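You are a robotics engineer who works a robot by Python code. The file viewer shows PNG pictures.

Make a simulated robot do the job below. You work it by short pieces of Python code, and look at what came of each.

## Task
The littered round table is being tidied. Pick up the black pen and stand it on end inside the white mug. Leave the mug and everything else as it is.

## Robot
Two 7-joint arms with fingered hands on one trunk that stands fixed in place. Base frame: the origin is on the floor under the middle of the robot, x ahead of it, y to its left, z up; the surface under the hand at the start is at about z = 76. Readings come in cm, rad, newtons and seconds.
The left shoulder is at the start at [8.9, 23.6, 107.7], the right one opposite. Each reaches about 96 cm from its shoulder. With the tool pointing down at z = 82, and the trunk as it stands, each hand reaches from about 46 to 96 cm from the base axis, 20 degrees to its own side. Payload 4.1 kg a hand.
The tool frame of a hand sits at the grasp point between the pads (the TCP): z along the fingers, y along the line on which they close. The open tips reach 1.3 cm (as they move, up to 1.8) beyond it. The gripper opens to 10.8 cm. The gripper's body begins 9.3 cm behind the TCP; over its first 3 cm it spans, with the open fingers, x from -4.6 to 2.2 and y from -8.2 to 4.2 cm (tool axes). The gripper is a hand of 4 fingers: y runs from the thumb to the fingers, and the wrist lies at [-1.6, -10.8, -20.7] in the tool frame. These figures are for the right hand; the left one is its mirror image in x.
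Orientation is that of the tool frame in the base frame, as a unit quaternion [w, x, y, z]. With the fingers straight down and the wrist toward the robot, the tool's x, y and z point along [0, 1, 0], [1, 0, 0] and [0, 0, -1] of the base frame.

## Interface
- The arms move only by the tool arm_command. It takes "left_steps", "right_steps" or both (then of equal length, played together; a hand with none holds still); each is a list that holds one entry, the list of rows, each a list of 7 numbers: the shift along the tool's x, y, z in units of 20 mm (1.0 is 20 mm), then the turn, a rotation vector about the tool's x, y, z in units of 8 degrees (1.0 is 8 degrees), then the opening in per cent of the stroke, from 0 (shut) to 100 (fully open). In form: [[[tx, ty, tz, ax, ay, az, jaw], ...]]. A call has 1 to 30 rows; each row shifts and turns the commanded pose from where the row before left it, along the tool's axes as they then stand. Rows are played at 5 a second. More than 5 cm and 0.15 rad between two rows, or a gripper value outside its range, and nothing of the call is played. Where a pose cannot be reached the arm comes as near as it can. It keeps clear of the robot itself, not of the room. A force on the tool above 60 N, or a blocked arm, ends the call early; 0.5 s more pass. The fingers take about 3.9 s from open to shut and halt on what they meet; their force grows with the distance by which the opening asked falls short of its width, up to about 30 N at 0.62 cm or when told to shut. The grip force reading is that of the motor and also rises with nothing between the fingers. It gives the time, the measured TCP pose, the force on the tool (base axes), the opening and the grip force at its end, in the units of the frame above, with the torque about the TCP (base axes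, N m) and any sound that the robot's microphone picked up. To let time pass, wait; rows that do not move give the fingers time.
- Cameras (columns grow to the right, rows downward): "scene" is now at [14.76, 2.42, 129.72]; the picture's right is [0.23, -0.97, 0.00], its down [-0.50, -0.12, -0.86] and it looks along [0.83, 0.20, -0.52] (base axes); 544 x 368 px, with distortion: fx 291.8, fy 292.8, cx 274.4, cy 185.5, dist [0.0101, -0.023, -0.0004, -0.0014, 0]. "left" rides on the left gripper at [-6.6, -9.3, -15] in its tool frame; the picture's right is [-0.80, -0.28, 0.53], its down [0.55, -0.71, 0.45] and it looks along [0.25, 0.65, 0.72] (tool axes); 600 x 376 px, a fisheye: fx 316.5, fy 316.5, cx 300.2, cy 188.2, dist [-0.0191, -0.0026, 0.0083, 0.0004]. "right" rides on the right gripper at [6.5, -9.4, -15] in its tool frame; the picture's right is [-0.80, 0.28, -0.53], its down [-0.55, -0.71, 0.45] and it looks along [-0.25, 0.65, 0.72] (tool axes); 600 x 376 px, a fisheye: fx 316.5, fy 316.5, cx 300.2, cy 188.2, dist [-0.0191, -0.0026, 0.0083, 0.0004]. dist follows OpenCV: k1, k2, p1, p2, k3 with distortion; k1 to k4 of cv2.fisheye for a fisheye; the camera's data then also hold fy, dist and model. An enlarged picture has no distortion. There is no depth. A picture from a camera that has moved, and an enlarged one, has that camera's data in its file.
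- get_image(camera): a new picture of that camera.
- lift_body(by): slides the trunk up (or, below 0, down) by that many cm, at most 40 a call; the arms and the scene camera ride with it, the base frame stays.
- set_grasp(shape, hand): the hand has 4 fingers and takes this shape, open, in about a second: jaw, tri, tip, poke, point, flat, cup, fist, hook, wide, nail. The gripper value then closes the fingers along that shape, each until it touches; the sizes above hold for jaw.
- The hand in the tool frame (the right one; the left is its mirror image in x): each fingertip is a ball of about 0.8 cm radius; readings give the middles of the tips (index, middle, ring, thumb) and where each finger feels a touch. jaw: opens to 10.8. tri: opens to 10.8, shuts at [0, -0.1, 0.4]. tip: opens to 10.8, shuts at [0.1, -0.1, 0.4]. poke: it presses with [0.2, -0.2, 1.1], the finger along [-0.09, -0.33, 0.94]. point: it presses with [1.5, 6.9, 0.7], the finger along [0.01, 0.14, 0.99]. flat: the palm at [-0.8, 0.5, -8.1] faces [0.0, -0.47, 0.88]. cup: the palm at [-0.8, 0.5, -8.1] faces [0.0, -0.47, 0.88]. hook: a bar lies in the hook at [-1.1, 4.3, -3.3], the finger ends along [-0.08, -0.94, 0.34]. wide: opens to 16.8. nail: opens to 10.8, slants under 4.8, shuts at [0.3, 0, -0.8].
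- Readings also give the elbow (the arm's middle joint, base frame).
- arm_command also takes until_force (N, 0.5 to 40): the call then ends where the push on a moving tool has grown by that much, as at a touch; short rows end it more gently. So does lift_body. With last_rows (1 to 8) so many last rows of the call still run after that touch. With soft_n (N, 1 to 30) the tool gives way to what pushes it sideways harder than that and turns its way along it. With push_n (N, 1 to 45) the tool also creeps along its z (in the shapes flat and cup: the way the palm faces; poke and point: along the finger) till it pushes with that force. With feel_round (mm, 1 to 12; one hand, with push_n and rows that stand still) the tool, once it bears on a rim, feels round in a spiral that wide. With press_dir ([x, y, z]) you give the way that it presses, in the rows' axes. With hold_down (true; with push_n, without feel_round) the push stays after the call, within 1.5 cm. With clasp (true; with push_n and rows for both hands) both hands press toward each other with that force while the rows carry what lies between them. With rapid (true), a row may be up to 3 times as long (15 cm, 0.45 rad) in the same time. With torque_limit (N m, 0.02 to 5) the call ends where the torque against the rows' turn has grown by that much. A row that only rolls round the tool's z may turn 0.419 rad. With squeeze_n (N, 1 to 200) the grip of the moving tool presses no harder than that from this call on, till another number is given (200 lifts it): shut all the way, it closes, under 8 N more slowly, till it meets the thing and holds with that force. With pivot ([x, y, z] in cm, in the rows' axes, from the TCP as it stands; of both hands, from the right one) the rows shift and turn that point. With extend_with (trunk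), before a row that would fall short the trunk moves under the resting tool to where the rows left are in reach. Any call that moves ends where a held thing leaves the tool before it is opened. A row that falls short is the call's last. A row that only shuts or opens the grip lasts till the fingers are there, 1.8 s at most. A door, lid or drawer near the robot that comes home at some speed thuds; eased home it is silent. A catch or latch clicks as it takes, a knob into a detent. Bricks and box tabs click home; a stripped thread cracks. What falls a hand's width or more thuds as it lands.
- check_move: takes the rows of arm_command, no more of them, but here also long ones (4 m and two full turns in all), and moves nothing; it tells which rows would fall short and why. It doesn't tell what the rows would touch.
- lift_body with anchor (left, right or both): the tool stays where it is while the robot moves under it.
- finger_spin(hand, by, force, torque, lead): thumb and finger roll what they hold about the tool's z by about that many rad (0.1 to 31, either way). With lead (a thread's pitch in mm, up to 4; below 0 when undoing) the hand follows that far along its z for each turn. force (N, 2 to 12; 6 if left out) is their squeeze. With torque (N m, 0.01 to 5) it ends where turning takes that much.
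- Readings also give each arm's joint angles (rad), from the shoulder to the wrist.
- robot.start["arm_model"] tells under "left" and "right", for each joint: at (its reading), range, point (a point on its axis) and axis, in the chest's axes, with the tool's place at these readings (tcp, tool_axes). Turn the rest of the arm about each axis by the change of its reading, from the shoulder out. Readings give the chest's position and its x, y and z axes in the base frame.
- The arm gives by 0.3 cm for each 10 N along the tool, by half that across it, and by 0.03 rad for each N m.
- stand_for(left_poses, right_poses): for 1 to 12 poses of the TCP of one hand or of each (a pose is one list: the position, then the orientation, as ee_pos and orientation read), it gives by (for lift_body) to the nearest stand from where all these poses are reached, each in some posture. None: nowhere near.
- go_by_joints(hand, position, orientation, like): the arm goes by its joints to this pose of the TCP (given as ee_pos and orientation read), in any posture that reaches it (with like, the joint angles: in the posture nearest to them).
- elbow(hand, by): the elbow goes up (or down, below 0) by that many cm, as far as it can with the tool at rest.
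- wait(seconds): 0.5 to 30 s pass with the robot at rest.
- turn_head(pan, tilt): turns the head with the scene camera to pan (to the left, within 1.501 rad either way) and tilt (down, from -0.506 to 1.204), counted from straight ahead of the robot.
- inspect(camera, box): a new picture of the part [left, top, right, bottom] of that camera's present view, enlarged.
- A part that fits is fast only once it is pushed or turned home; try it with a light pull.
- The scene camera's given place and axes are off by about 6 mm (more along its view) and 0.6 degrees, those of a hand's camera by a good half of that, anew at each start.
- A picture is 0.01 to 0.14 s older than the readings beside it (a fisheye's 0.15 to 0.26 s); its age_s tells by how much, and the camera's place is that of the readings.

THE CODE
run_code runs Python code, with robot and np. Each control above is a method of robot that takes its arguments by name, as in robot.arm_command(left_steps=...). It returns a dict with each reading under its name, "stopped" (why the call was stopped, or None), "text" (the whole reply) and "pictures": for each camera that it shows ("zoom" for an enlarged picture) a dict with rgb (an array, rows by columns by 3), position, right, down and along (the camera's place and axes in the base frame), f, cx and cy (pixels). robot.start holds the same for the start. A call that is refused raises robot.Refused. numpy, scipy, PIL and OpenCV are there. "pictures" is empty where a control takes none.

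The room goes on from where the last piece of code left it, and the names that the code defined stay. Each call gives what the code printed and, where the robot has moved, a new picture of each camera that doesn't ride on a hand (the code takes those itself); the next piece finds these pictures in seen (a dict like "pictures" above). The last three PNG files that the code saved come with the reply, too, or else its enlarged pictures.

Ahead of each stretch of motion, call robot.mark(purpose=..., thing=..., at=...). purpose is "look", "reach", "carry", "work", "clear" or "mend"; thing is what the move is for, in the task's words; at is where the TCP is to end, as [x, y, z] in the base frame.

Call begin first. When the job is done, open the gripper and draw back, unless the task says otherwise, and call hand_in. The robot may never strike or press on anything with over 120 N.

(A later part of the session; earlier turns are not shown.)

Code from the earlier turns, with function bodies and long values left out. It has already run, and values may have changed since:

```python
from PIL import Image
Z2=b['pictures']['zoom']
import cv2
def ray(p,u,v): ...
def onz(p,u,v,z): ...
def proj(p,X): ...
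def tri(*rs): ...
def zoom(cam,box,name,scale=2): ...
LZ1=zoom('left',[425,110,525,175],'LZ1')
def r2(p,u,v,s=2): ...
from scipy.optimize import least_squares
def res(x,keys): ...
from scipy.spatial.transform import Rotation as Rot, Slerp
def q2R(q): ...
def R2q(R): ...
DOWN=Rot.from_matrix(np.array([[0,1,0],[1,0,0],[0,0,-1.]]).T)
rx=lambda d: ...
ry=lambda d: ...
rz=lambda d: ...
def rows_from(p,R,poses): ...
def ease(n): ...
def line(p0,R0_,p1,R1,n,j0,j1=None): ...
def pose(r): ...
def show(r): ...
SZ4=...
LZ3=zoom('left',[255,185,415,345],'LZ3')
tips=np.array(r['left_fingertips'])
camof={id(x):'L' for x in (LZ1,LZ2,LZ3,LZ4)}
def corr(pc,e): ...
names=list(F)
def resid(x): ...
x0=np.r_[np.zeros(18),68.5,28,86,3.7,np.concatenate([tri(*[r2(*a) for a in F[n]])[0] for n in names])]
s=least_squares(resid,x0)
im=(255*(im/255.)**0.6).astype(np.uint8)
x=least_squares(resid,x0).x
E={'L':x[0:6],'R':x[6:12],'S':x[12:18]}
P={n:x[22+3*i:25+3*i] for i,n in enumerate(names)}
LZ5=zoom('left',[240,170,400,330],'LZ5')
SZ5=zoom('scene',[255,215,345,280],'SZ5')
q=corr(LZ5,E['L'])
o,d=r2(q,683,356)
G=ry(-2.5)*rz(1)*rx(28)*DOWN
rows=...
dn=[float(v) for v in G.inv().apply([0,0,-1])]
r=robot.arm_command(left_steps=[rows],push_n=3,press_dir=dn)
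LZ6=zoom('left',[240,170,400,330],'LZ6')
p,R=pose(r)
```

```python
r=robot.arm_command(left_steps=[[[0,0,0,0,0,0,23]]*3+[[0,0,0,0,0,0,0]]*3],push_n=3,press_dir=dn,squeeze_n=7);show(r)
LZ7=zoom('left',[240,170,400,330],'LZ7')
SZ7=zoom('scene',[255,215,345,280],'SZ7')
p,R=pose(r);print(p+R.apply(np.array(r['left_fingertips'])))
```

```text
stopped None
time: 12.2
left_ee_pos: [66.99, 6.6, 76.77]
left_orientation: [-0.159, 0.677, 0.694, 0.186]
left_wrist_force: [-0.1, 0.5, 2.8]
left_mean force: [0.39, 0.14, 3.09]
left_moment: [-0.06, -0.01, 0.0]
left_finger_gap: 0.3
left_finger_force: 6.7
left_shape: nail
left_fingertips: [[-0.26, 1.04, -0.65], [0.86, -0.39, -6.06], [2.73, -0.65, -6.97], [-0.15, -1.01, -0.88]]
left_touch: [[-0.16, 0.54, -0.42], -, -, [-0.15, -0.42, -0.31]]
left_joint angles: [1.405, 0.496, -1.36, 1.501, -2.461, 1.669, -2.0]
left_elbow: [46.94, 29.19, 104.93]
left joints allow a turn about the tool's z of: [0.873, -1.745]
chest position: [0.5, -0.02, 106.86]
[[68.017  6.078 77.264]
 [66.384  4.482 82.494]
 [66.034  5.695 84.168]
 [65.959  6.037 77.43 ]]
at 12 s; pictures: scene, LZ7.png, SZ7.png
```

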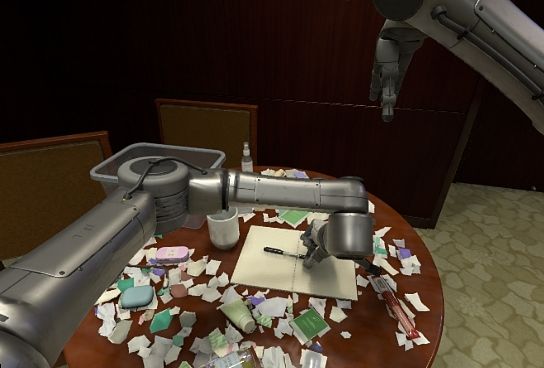

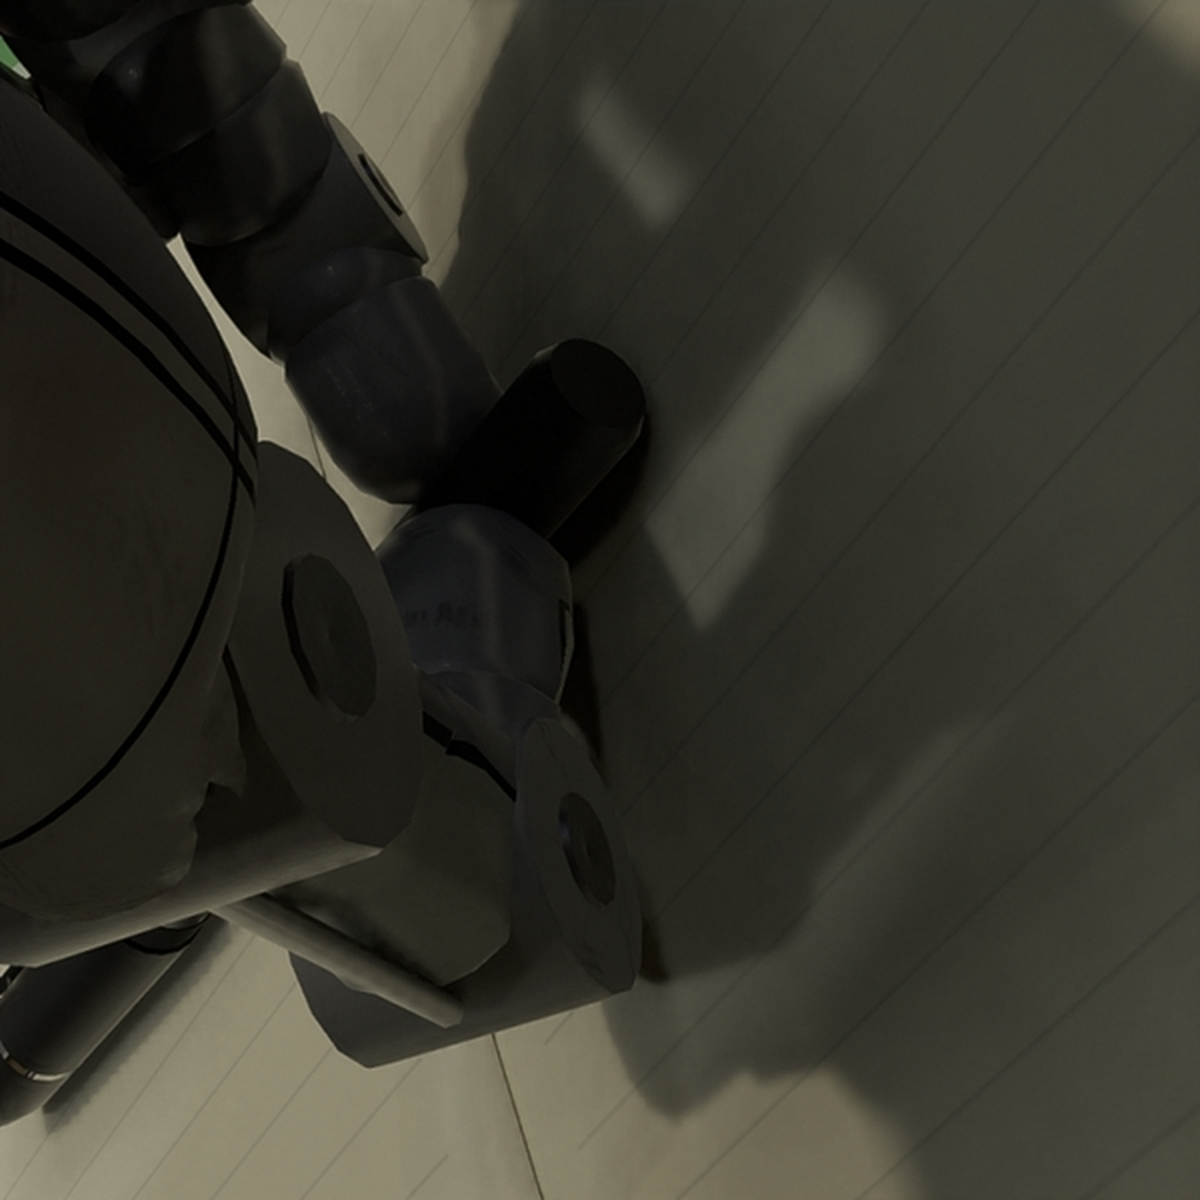

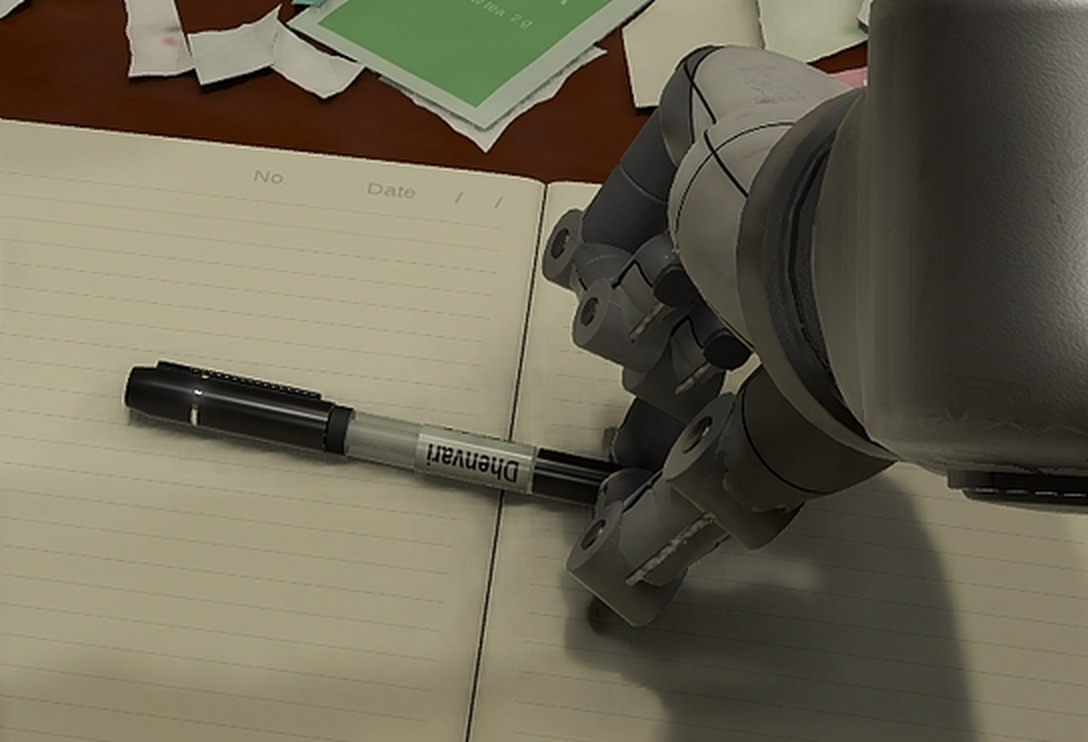

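```python
robot.mark(purpose='carry',thing='black pen',at=[68,28.3,88])
rows=rows_from(p,R,[(p+[0,0,h],R,0) for h in (0.4,1.1,1.9,2.7,3.5,4.3,5.0)])
r=robot.arm_command(left_steps=[rows]);show(r)
LZ8=zoom('left',[220,200,396,376],'LZ8')
SZ8=zoom('scene',[255,210,345,275],'SZ8')
p,R=pose(r);print(p+R.apply(np.array(r['left_fingertips'])))
```

```text
stopped stopped in row 4 (left hand): the held thing left the tool; the commanded pose is now the measured one
time: 13.3
left_ee_pos: [66.89, 6.48, 79.4]
left_orientation: [-0.157, 0.678, 0.693, 0.185]
left_wrist_force: [0.3, 0.8, 0.5]
left_moment: [0.04, 0.02, -0.02]
left_finger_gap: 0.0
left_finger_force: 7.1
left_shape: nail
left_fingertips: [[-0.38, 0.5, -0.84], [0.91, -0.29, -6.03], [2.71, -0.64, -6.83], [-0.3, -0.68, -0.84]]
left_joint angles: [1.442, 0.515, -1.346, 1.52, -2.426, 1.691, -2.014]
left_elbow: [47.11, 29.97, 106.16]
left joints allow a turn about the tool's z of: [0.873, -1.745]
chest position: [0.52, -0.01, 106.85]
stopped in row 4 (left hand): the held thing left the tool; the commanded pose is now the measured one
[[67.373  5.755 79.985]
 [66.372  4.447 85.133]
 [65.941  5.656 86.668]
 [66.192  5.813 79.971]]
at 13 s; pictures: scene, LZ8.png, SZ8.png
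```

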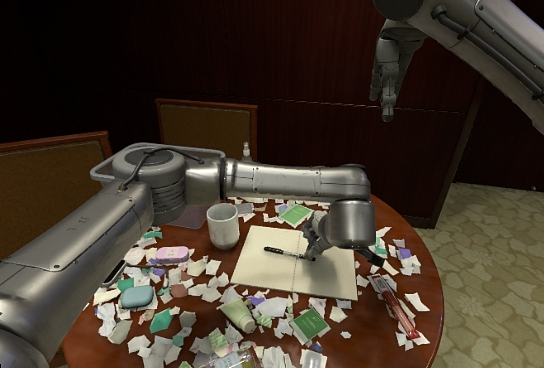

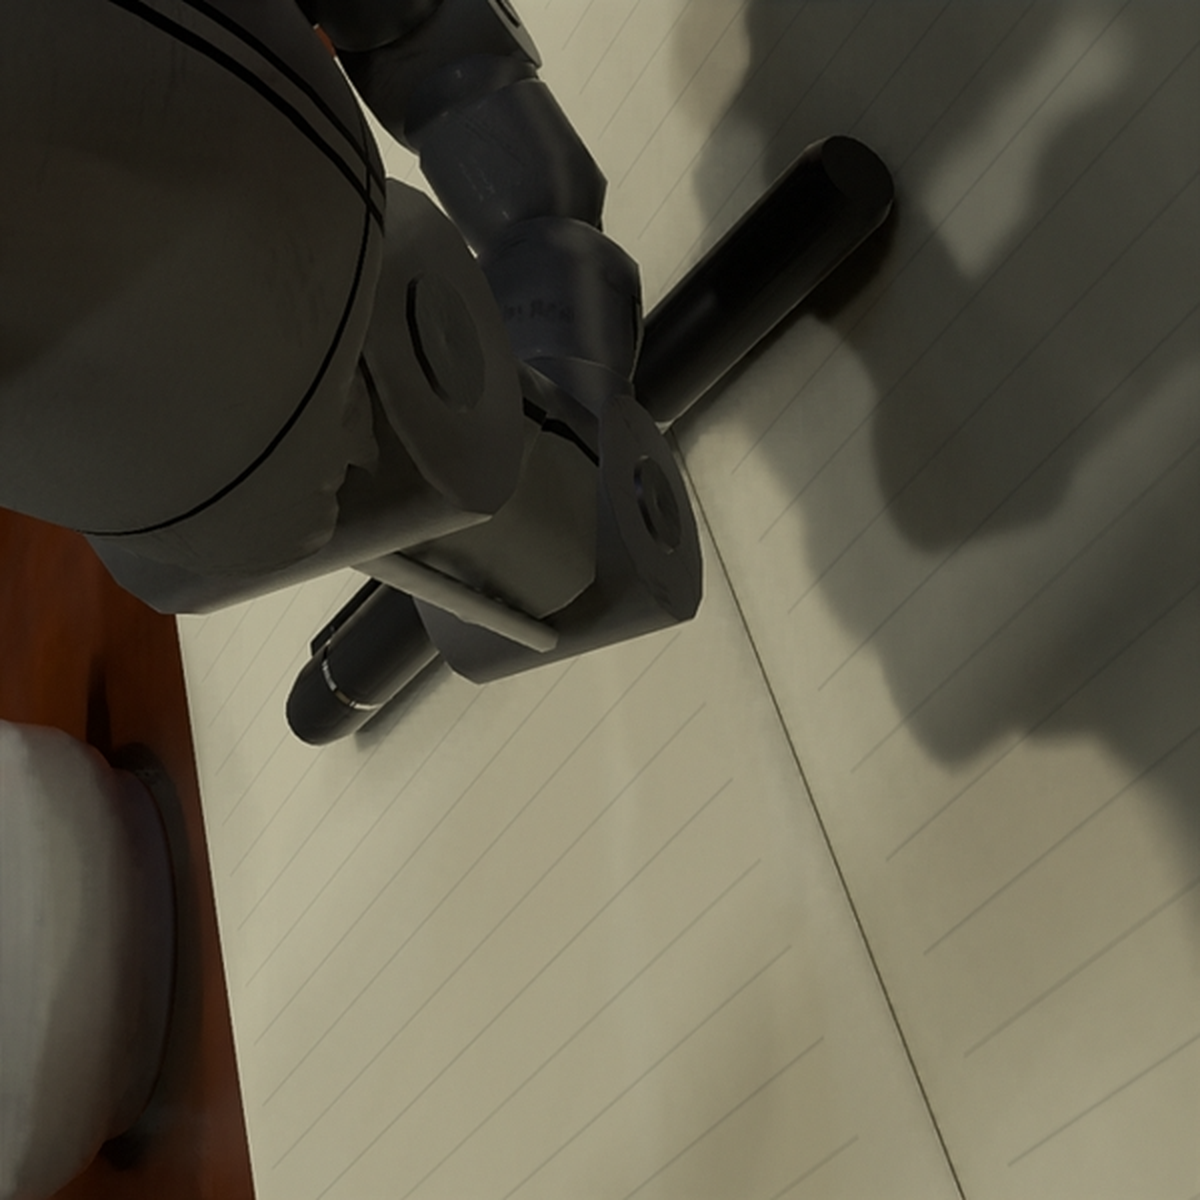

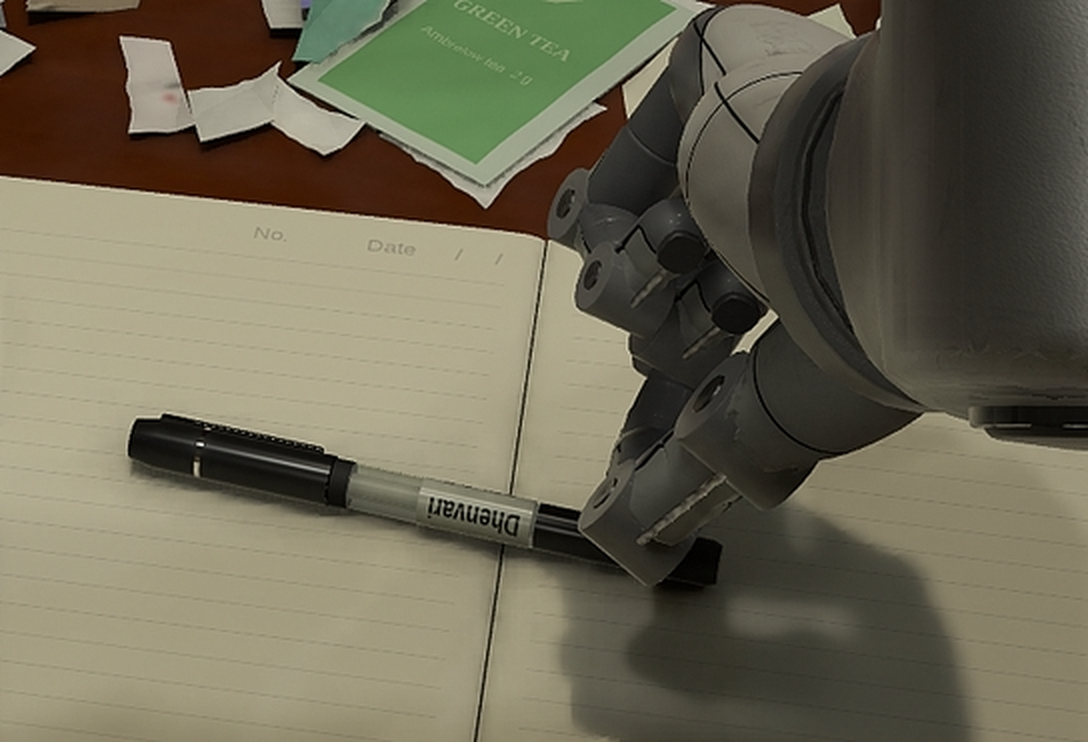

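```python
for a_ in (LZ5,LZ6,LZ7,LZ8): camof[id(a_)]='L'
for a_ in (SZ5,SZ7,SZ8): camof[id(a_)]='S'
T4=(np.array([67.39,5.6,83.44]),q2R([-0.146,0.691,0.692,0.148]))
T5=(np.array([66.74,6.46,77.68]),q2R([-0.173,0.679,0.693,0.169]))
T7=(np.array([66.99,6.6,76.77]),q2R([-0.159,0.677,0.694,0.186]))
tips7=np.array([[-0.26,1.04,-0.65],[0.86,-0.39,-6.06],[2.73,-0.65,-6.97],[-0.15,-1.01,-0.88]])
def overlay(pc,T,tp,name,extra=[],rad=0.8):
    im=np.array(Image.fromarray(pc['rgb']).resize((pc['rgb'].shape[1]*2,pc['rgb'].shape[0]*2),Image.LANCZOS));im=(255*(im/255.)**0.55).astype(np.uint8)
    q=corr(pc,E[camof[id(pc)]])
    for t_ in tp:
        C=T[0]+T[1].apply(t_);d=C-q['position'];d/=np.linalg.norm(d);u=np.cross(d,[0,0,1]);u/=np.linalg.norm(u);v=np.cross(d,u)
        for t in np.linspace(0,6.28,40):
            cv2.circle(im,tuple(int(k) for k in proj(q,C+rad*(np.cos(t)*u+np.sin(t)*v))*2+.5),1,(255,0,0),-1)
    for X in extra: cv2.circle(im,tuple(int(k) for k in proj(q,X)*2+.5),4,(0,255,0),-1)
    Image.fromarray(im).save(name+'.png')
overlay(SZ5,T5,tips,'o1')
overlay(LZ7,T7,tips7[[0,3]],'o2',[T7[0]+T7[1].apply(t) for t in ([-0.16,0.54,-0.42],[-0.15,-0.42,-0.31])])
print([T7[0]+T7[1].apply(t) for t in ([-0.16,0.54,-0.42],[-0.15,-0.42,-0.31])])
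cr=lambda pc,u,v:r2(corr(pc,E[camof[id(pc)]]),u,v)
print('tail now',tri(cr(LZ8,856,170),cr(SZ8,719,563)))
print('tail before',tri(cr(LZ6,597,348),cr(LZ5,683,356),cr(LZ3,937,425)))
a_=cr(Z2,700,378)[1];b_=cr(Z2,694,434)[1];print('dia',np.linalg.norm(a_-b_)*np.linalg.norm(P['label']-Z2['position']))
```

```text
[array([67.522,  6.268, 77.087]), array([66.566,  6.315, 76.954])]
tail now (array([66.692,  4.238, 77.451]), [np.float64(0.129889726387161), np.float64(0.12988972638716922)])
tail before (array([67.046,  4.196, 77.191]), [np.float64(0.02989680574303562), np.float64(0.041799584269120005), np.float64(0.04540059981035891)])
dia 0.996808246188512
at 13 s; pictures: o1.png, o2.png
```

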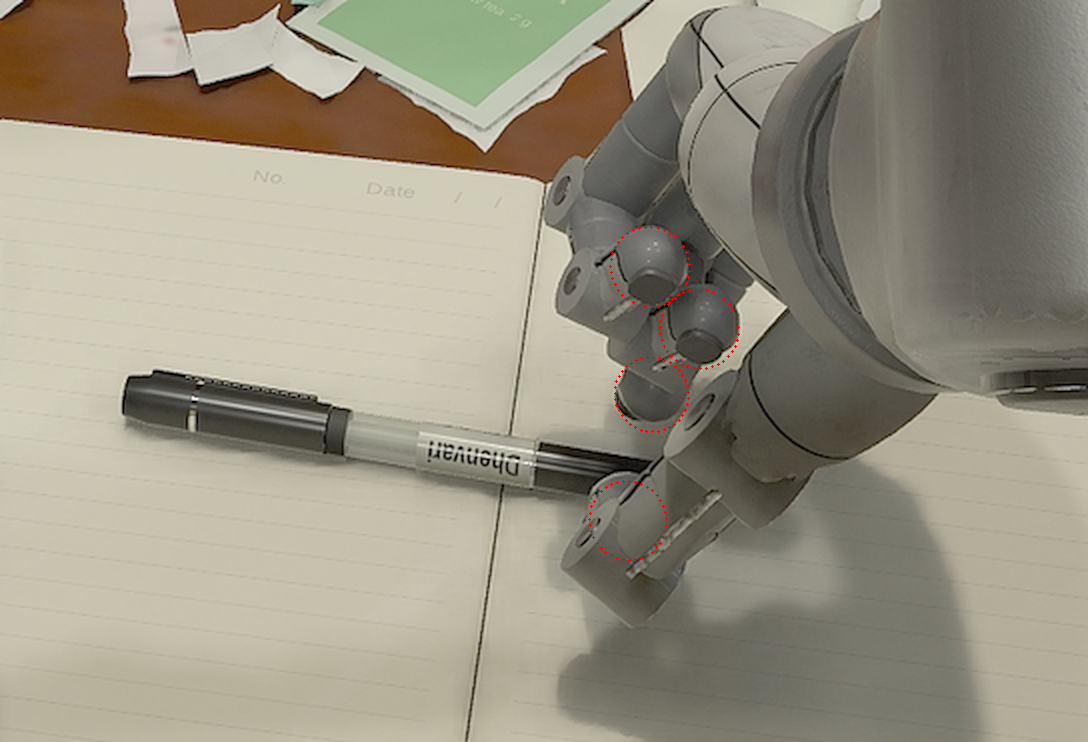

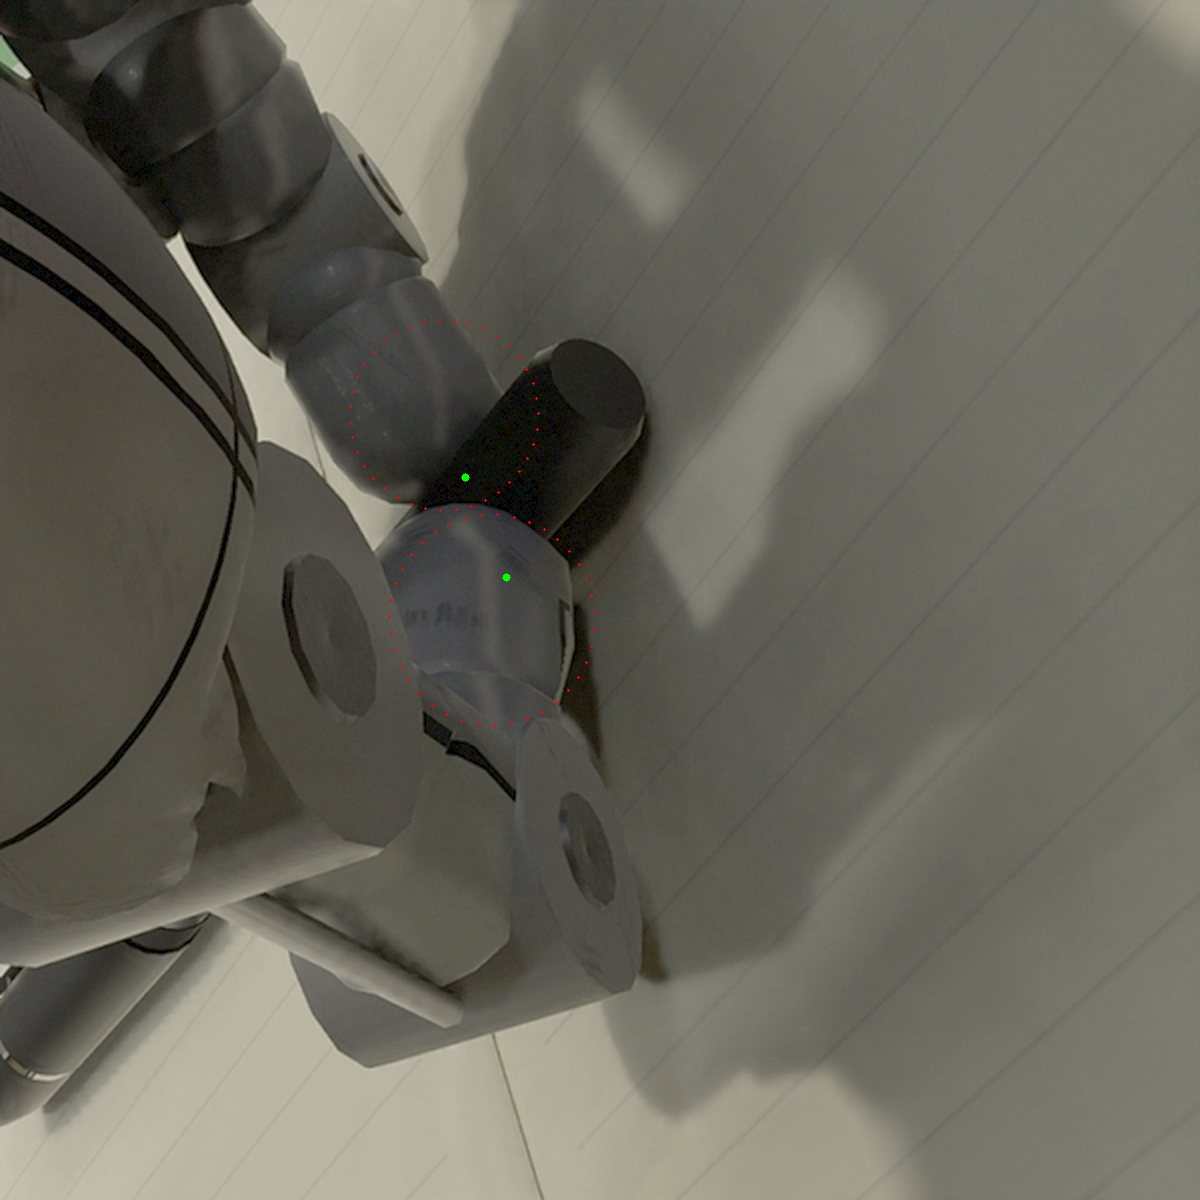

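```python
def zoomg(cam,box,name,g=0.5):
    pc=robot.inspect(camera=cam,box=box)['pictures']['zoom']
    im=Image.fromarray((255*(pc['rgb']/255.)**g).astype(np.uint8));im.resize((im.width*2,im.height*2),Image.LANCZOS).save(name+'.png')
    camof[id(pc)]={'left':'L','right':'R','scene':'S'}[cam]
    return pc
n1=zoomg('scene',[360,85,420,125],'n1')
n2=zoomg('left',[270,215,330,285],'n2')
n3=zoomg('right',[250,315,310,376],'n3')
```

```text
at 13 s; pictures: n1.png, n2.png, n3.png
```

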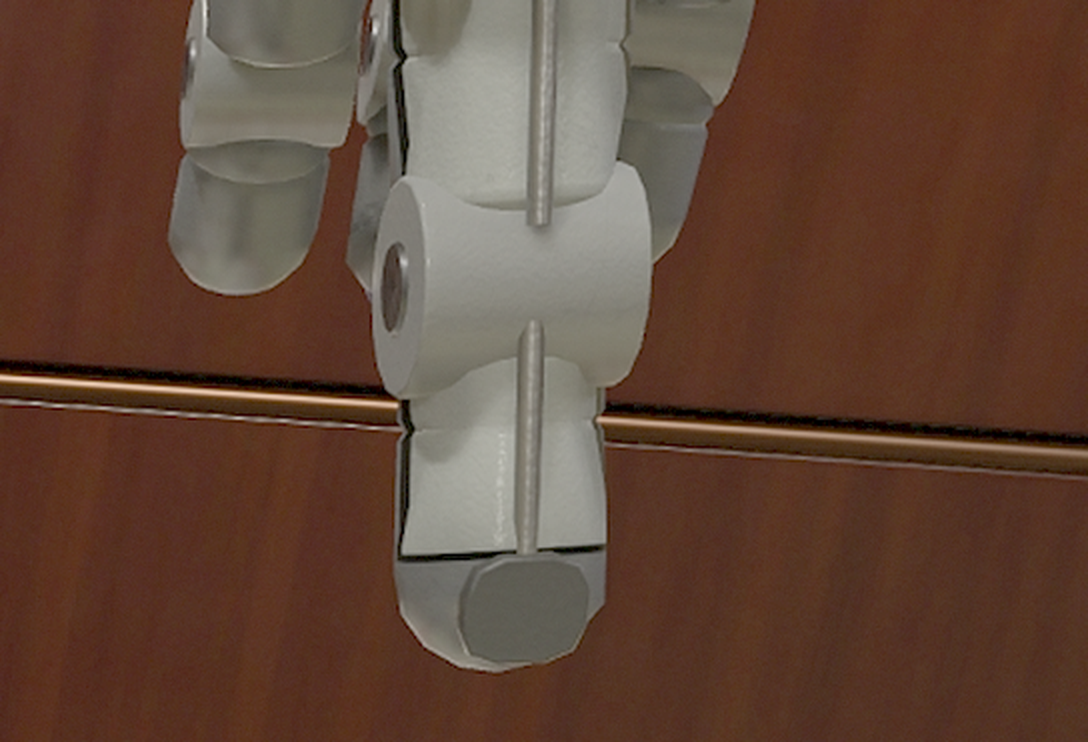

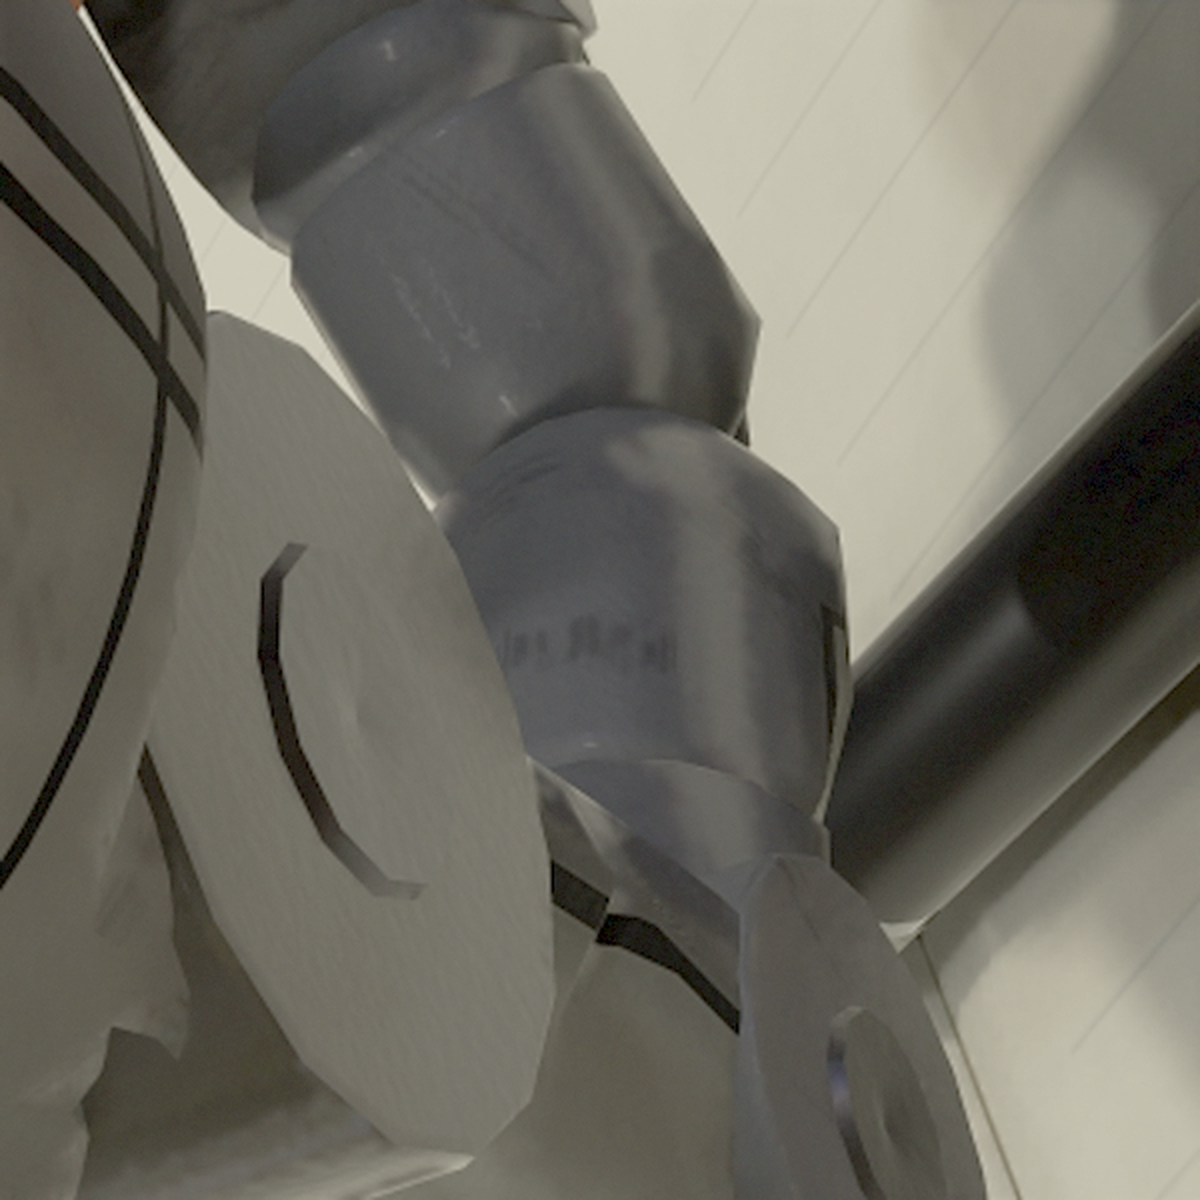

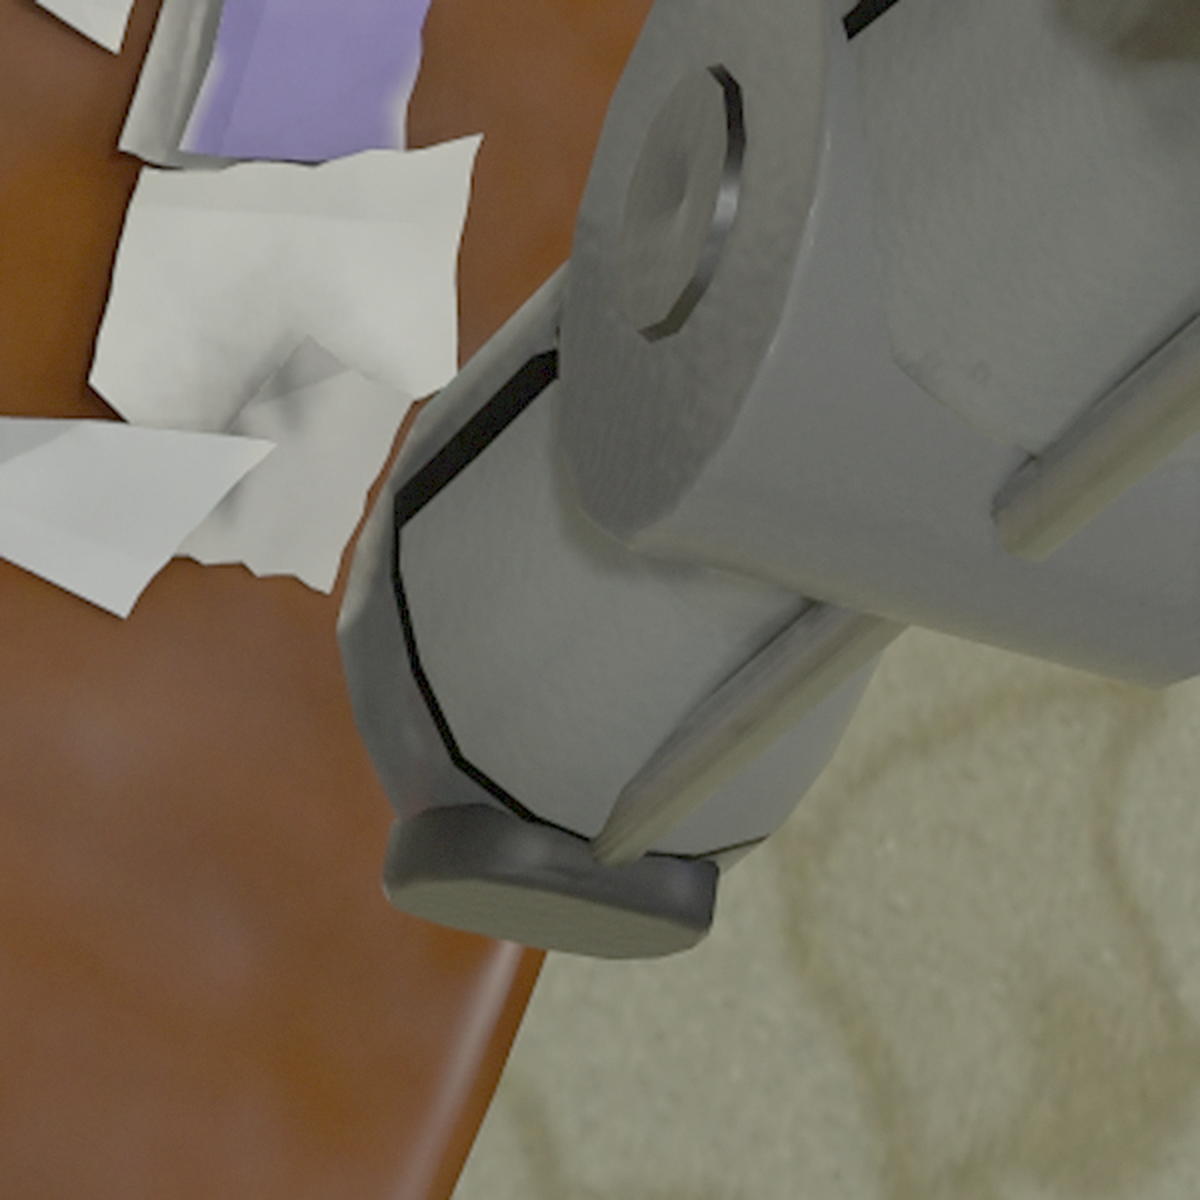

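```python
def atz(ry_,z): o,d=ry_; return o+d*(z-o[2])/d[2]
print('before',atz(cr(SZ4,123,502),77.3),atz(cr(SZ4,723,600),77.3))
c8,t8=atz(cr(SZ8,129,440),77.3),atz(cr(SZ8,719,563),77.3);print('now',c8,t8)
yaw=np.degrees(np.arctan2(-(c8-t8)[0],(c8-t8)[1]));print(yaw)
G=rz(yaw)*ry(-2.5)*DOWN
robot.mark(purpose='mend',thing='black pen',at=[66.85,6.6,76.6])
sl=Slerp([0,1],Rot.concatenate([R,G]))
zs=[79.35,79.2,78.95,78.6,78.15,77.65,77.2];ss=[.1,.32,.58,.82,.96,1,1]
rows=rows_from(p,R,[([66.87,6.6,z],sl(s_),21) for z,s_ in zip(zs,ss)])
r=robot.arm_command(left_steps=[rows]);show(r)
dn=[float(v) for v in G.inv().apply([0,0,-1])]
if r['stopped'] is None:
    r=robot.arm_command(left_steps=[[[0,0,0,0,0,0,21]]*9],push_n=3,press_dir=dn);show(r)
p,R=pose(r);print(p+R.apply(np.array(r['left_fingertips'])))
LZ9=zoomg('left',[240,170,400,330],'LZ9',.7)
SZ9=zoomg('scene',[255,215,345,280],'SZ9',.7)
```

```text
before [66.901 17.546 77.3  ] [67.09   4.199 77.3  ]
now [67.26  17.512 77.3  ] [66.66  4.22 77.3 ]
-2.5811416005092482
stopped None
time: 15.1
left_ee_pos: [66.83, 6.75, 76.95]
left_orientation: [0.015, 0.722, 0.692, 0.016]
left_wrist_force: [-0.1, 0.2, 0.3]
left_moment: [0.01, -0.01, 0.01]
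left_finger_gap: 2.23
left_finger_force: 0.1
left_shape: nail
left_fingertips: [[-0.23, 1.88, -0.62], [1.01, -0.46, -5.11], [2.65, -0.77, -6.0], [-0.07, -2.03, -0.89]]
left_joint angles: [1.243, 0.744, -1.189, 1.676, -2.368, 1.271, -1.927]
left_elbow: [43.38, 39.83, 102.8]
left joints allow a turn about the tool's z of: [0.698, -5.411]
chest position: [0.53, 0.04, 106.93]
stopped None
time: 17.1
left_ee_pos: [67.0, 6.74, 76.45]
left_orientation: [0.016, 0.722, 0.692, 0.015]
left_wrist_force: [-0.7, 0.3, 2.9]
left_mean force: [0.02, 0.41, 1.54]
left_moment: [0.0, 0.04, -0.02]
left_finger_gap: 2.28
left_finger_force: 0.1
left_shape: nail
left_fingertips: [[-0.23, 1.88, -0.62], [1.01, -0.46, -5.11], [2.65, -0.77, -6.0], [0.05, -1.87, -0.89]]
left_touch: [[-0.51, 1.64, 0.22], -, -, [-0.48, -1.58, -0.08]]
left_joint angles: [1.236, 0.74, -1.192, 1.67, -2.377, 1.262, -1.923]
left_elbow: [43.38, 39.72, 101.98]
left joints allow a turn about the tool's z of: [0.698, -5.411]
chest position: [0.37, 0.05, 106.97]
[[68.84   6.432 77.152]
 [66.36   7.781 81.534]
 [66.081  9.434 82.409]
 [65.097  6.871 77.257]]
at 17 s; pictures: scene, LZ9.png, SZ9.png
```

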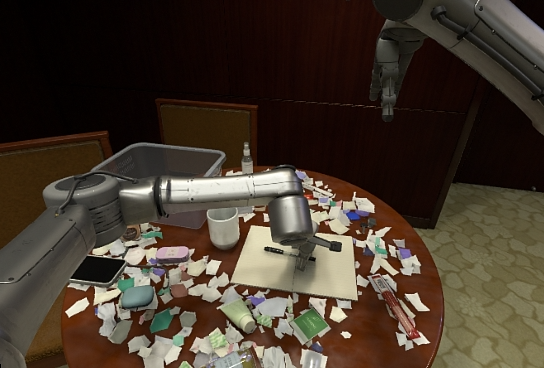

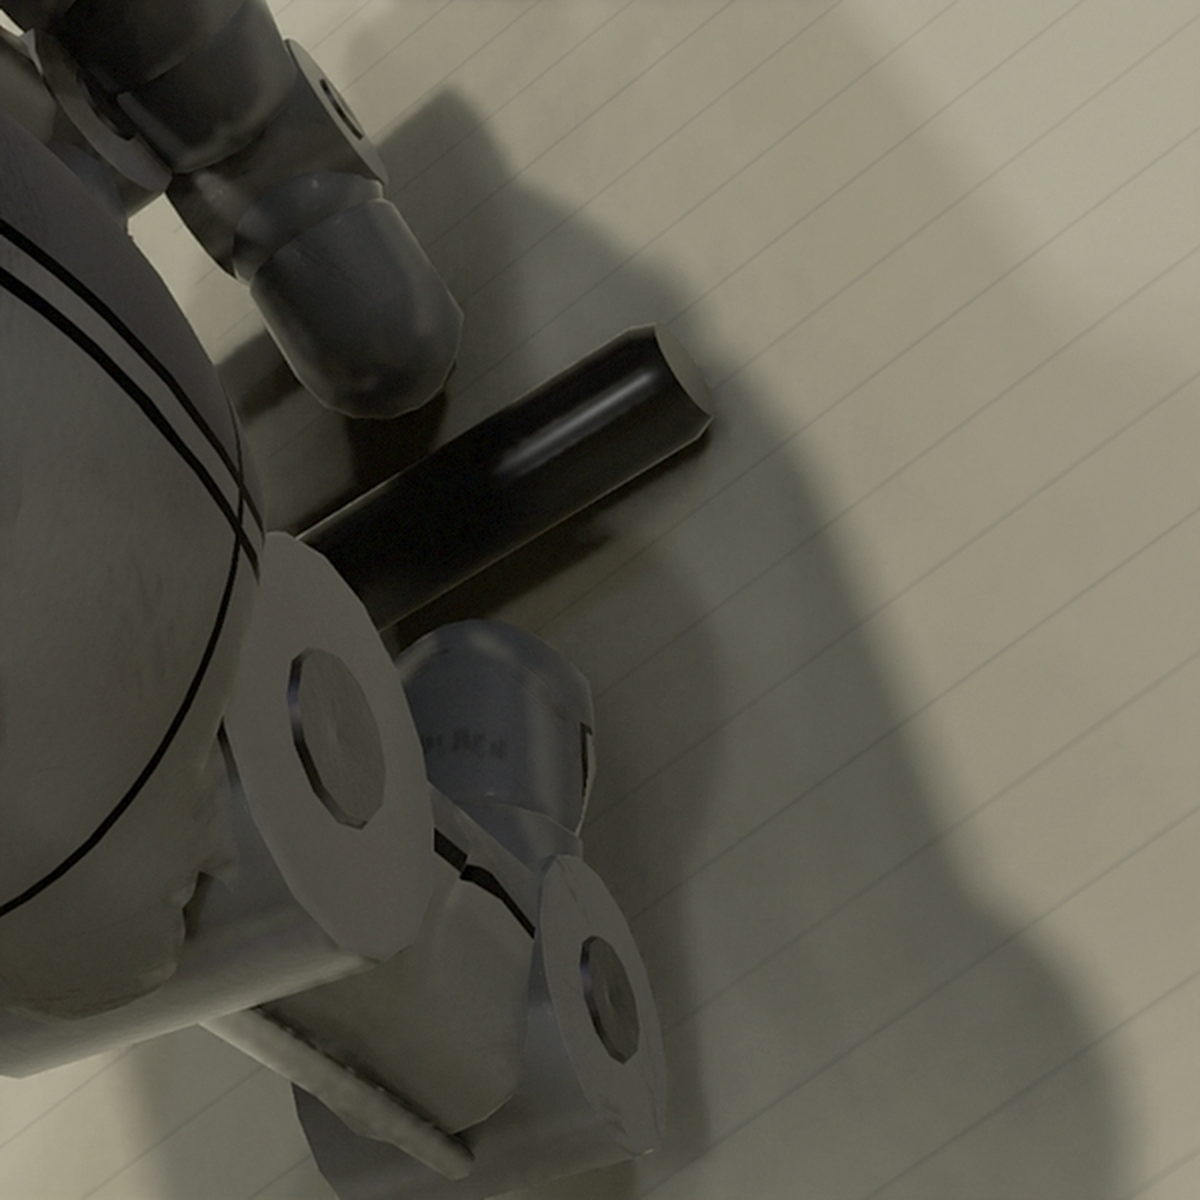

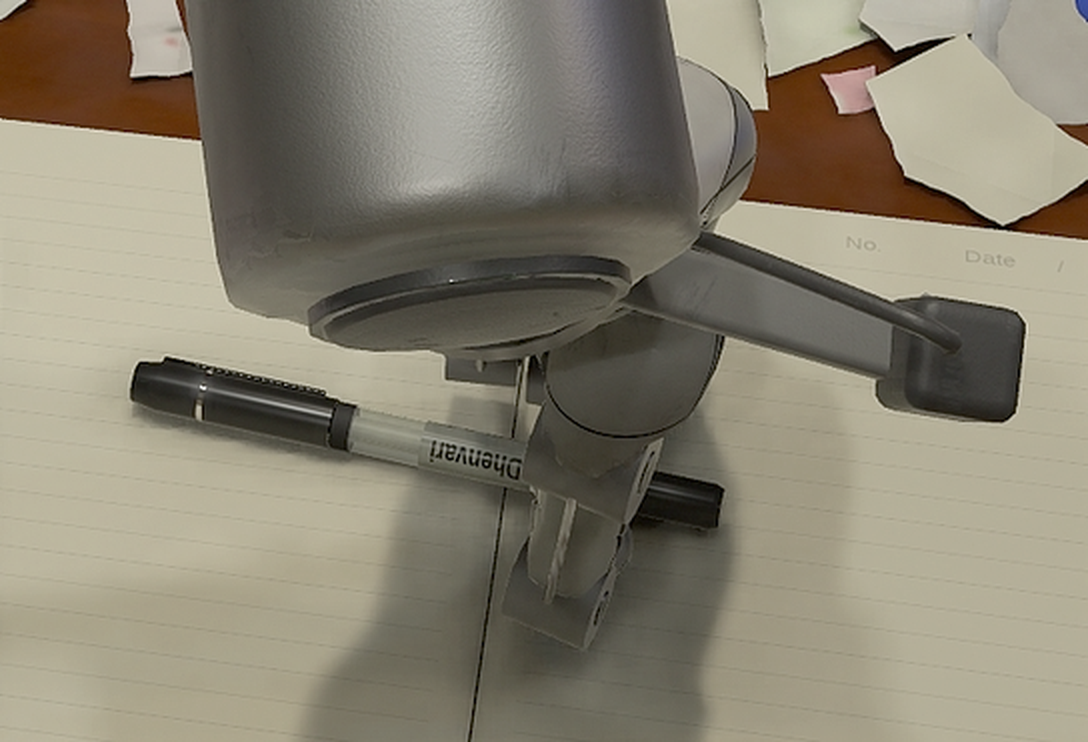

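```python
r=robot.arm_command(left_steps=[[[0,0,0,0,0,0,0]]*3],push_n=3,press_dir=dn,squeeze_n=5);show(r)
p,R=pose(r);print(p+R.apply(np.array(r['left_fingertips'])))
LZ10=zoomg('left',[240,170,400,330],'LZ10',.6)
SZ10=zoomg('scene',[255,215,345,280],'SZ10',.7)
```

```text
stopped None
time: 19.0
left_ee_pos: [66.94, 6.73, 76.47]
left_orientation: [0.016, 0.722, 0.692, 0.015]
left_wrist_force: [0.3, 0.2, 2.5]
left_mean force: [0.33, 0.12, 1.86]
left_moment: [0.01, 0.03, -0.01]
left_finger_gap: 0.62
left_finger_force: 5.3
left_shape: nail
left_fingertips: [[-0.28, 1.04, -0.83], [1.01, -0.32, -5.9], [2.67, -0.69, -6.8], [-0.22, -1.02, -0.9]]
left_touch: [[-0.41, 0.58, -0.48], -, -, [-0.2, -0.39, -0.67]]
left_joint angles: [1.236, 0.74, -1.194, 1.67, -2.377, 1.262, -1.923]
left_elbow: [43.38, 39.72, 101.98]
left joints allow a turn about the tool's z of: [0.698, -5.411]
chest position: [0.39, 0.05, 106.97]
[[67.93   6.408 77.345]
 [66.405  7.766 82.35 ]
 [66.067  9.443 83.232]
 [65.873  6.556 77.325]]
at 19 s; pictures: scene, LZ10.png, SZ10.png
```

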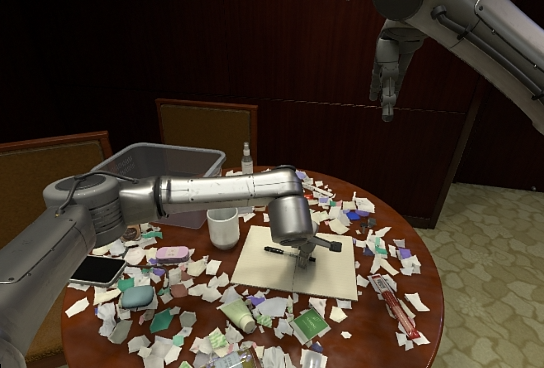

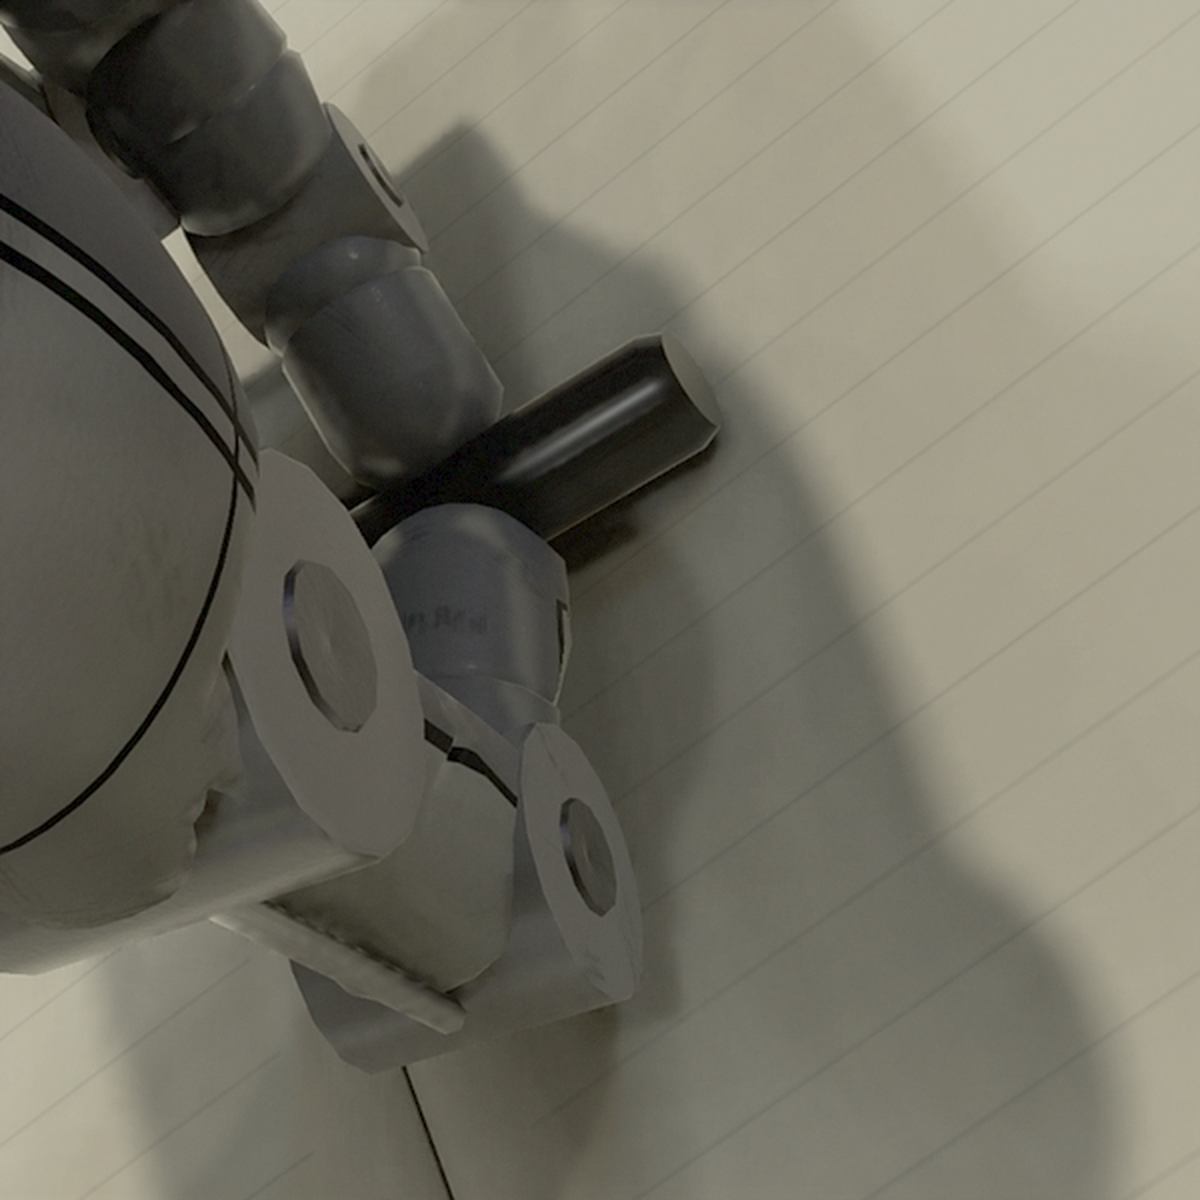

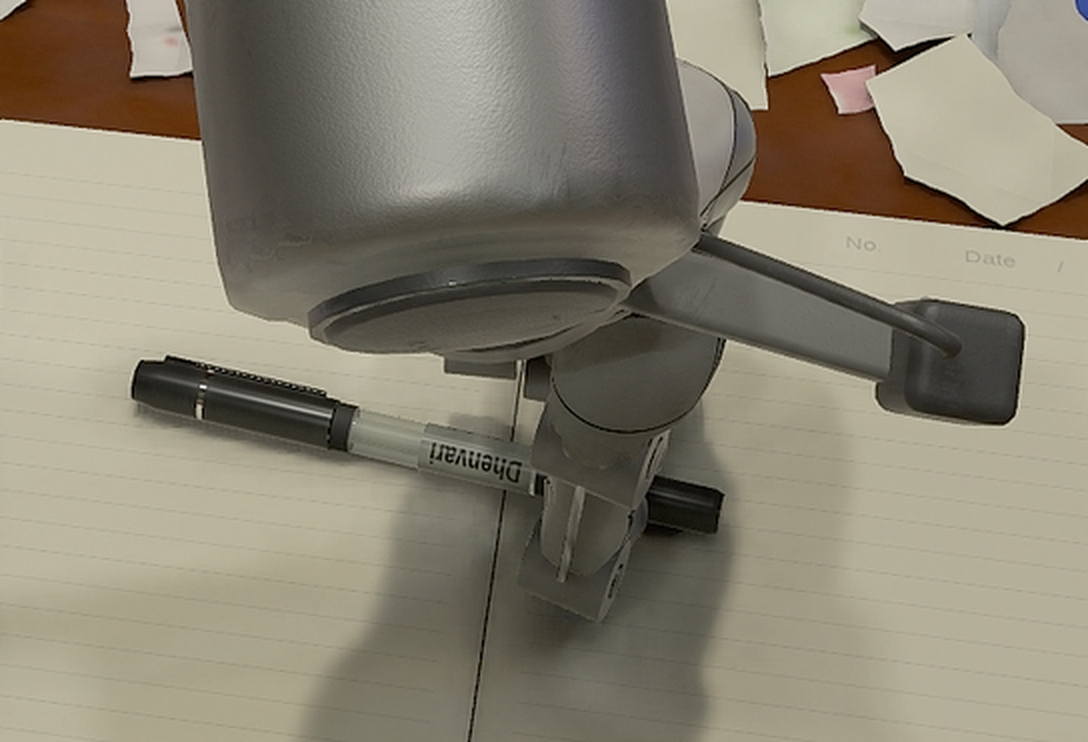

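```python
robot.mark(purpose='carry',thing='black pen',at=[68,28.3,88])
rows=rows_from(p,R,[(p+[0,0,h],R,0) for h in (0.3,0.8,1.5,2.3,3.1,3.8)])
r=robot.arm_command(left_steps=[rows]);show(r)
p,R=pose(r);print(p+R.apply(np.array(r['left_fingertips'])))
LZ11=zoomg('left',[240,170,400,330],'LZ11',.6)
SZ11=zoomg('scene',[255,215,345,280],'SZ11',.7)
```

```text
stopped None
time: 20.7
left_ee_pos: [66.77, 6.76, 80.05]
left_orientation: [0.015, 0.722, 0.692, 0.016]
left_wrist_force: [-0.3, 0.9, -0.6]
left_moment: [0.0, -0.01, -0.01]
left_finger_gap: 0.52
left_finger_force: 4.8
left_shape: nail
left_fingertips: [[-0.28, 1.04, -0.83], [0.96, -0.23, -6.23], [2.66, -0.51, -6.9], [-0.22, -1.02, -0.9]]
left_touch: [[-0.29, 0.49, -0.6], -, -, [-0.23, -0.52, -0.66]]
left_joint angles: [1.285, 0.764, -1.171, 1.693, -2.32, 1.302, -1.937]
left_elbow: [43.53, 40.09, 104.31]
left joints allow a turn about the tool's z of: [0.698, -5.236]
chest position: [0.42, 0.05, 106.96]
[[67.76   6.436 80.924]
 [66.308  7.726 86.266]
 [66.071  9.436 86.927]
 [65.703  6.583 80.904]]
at 21 s; pictures: scene, LZ11.png, SZ11.png
```

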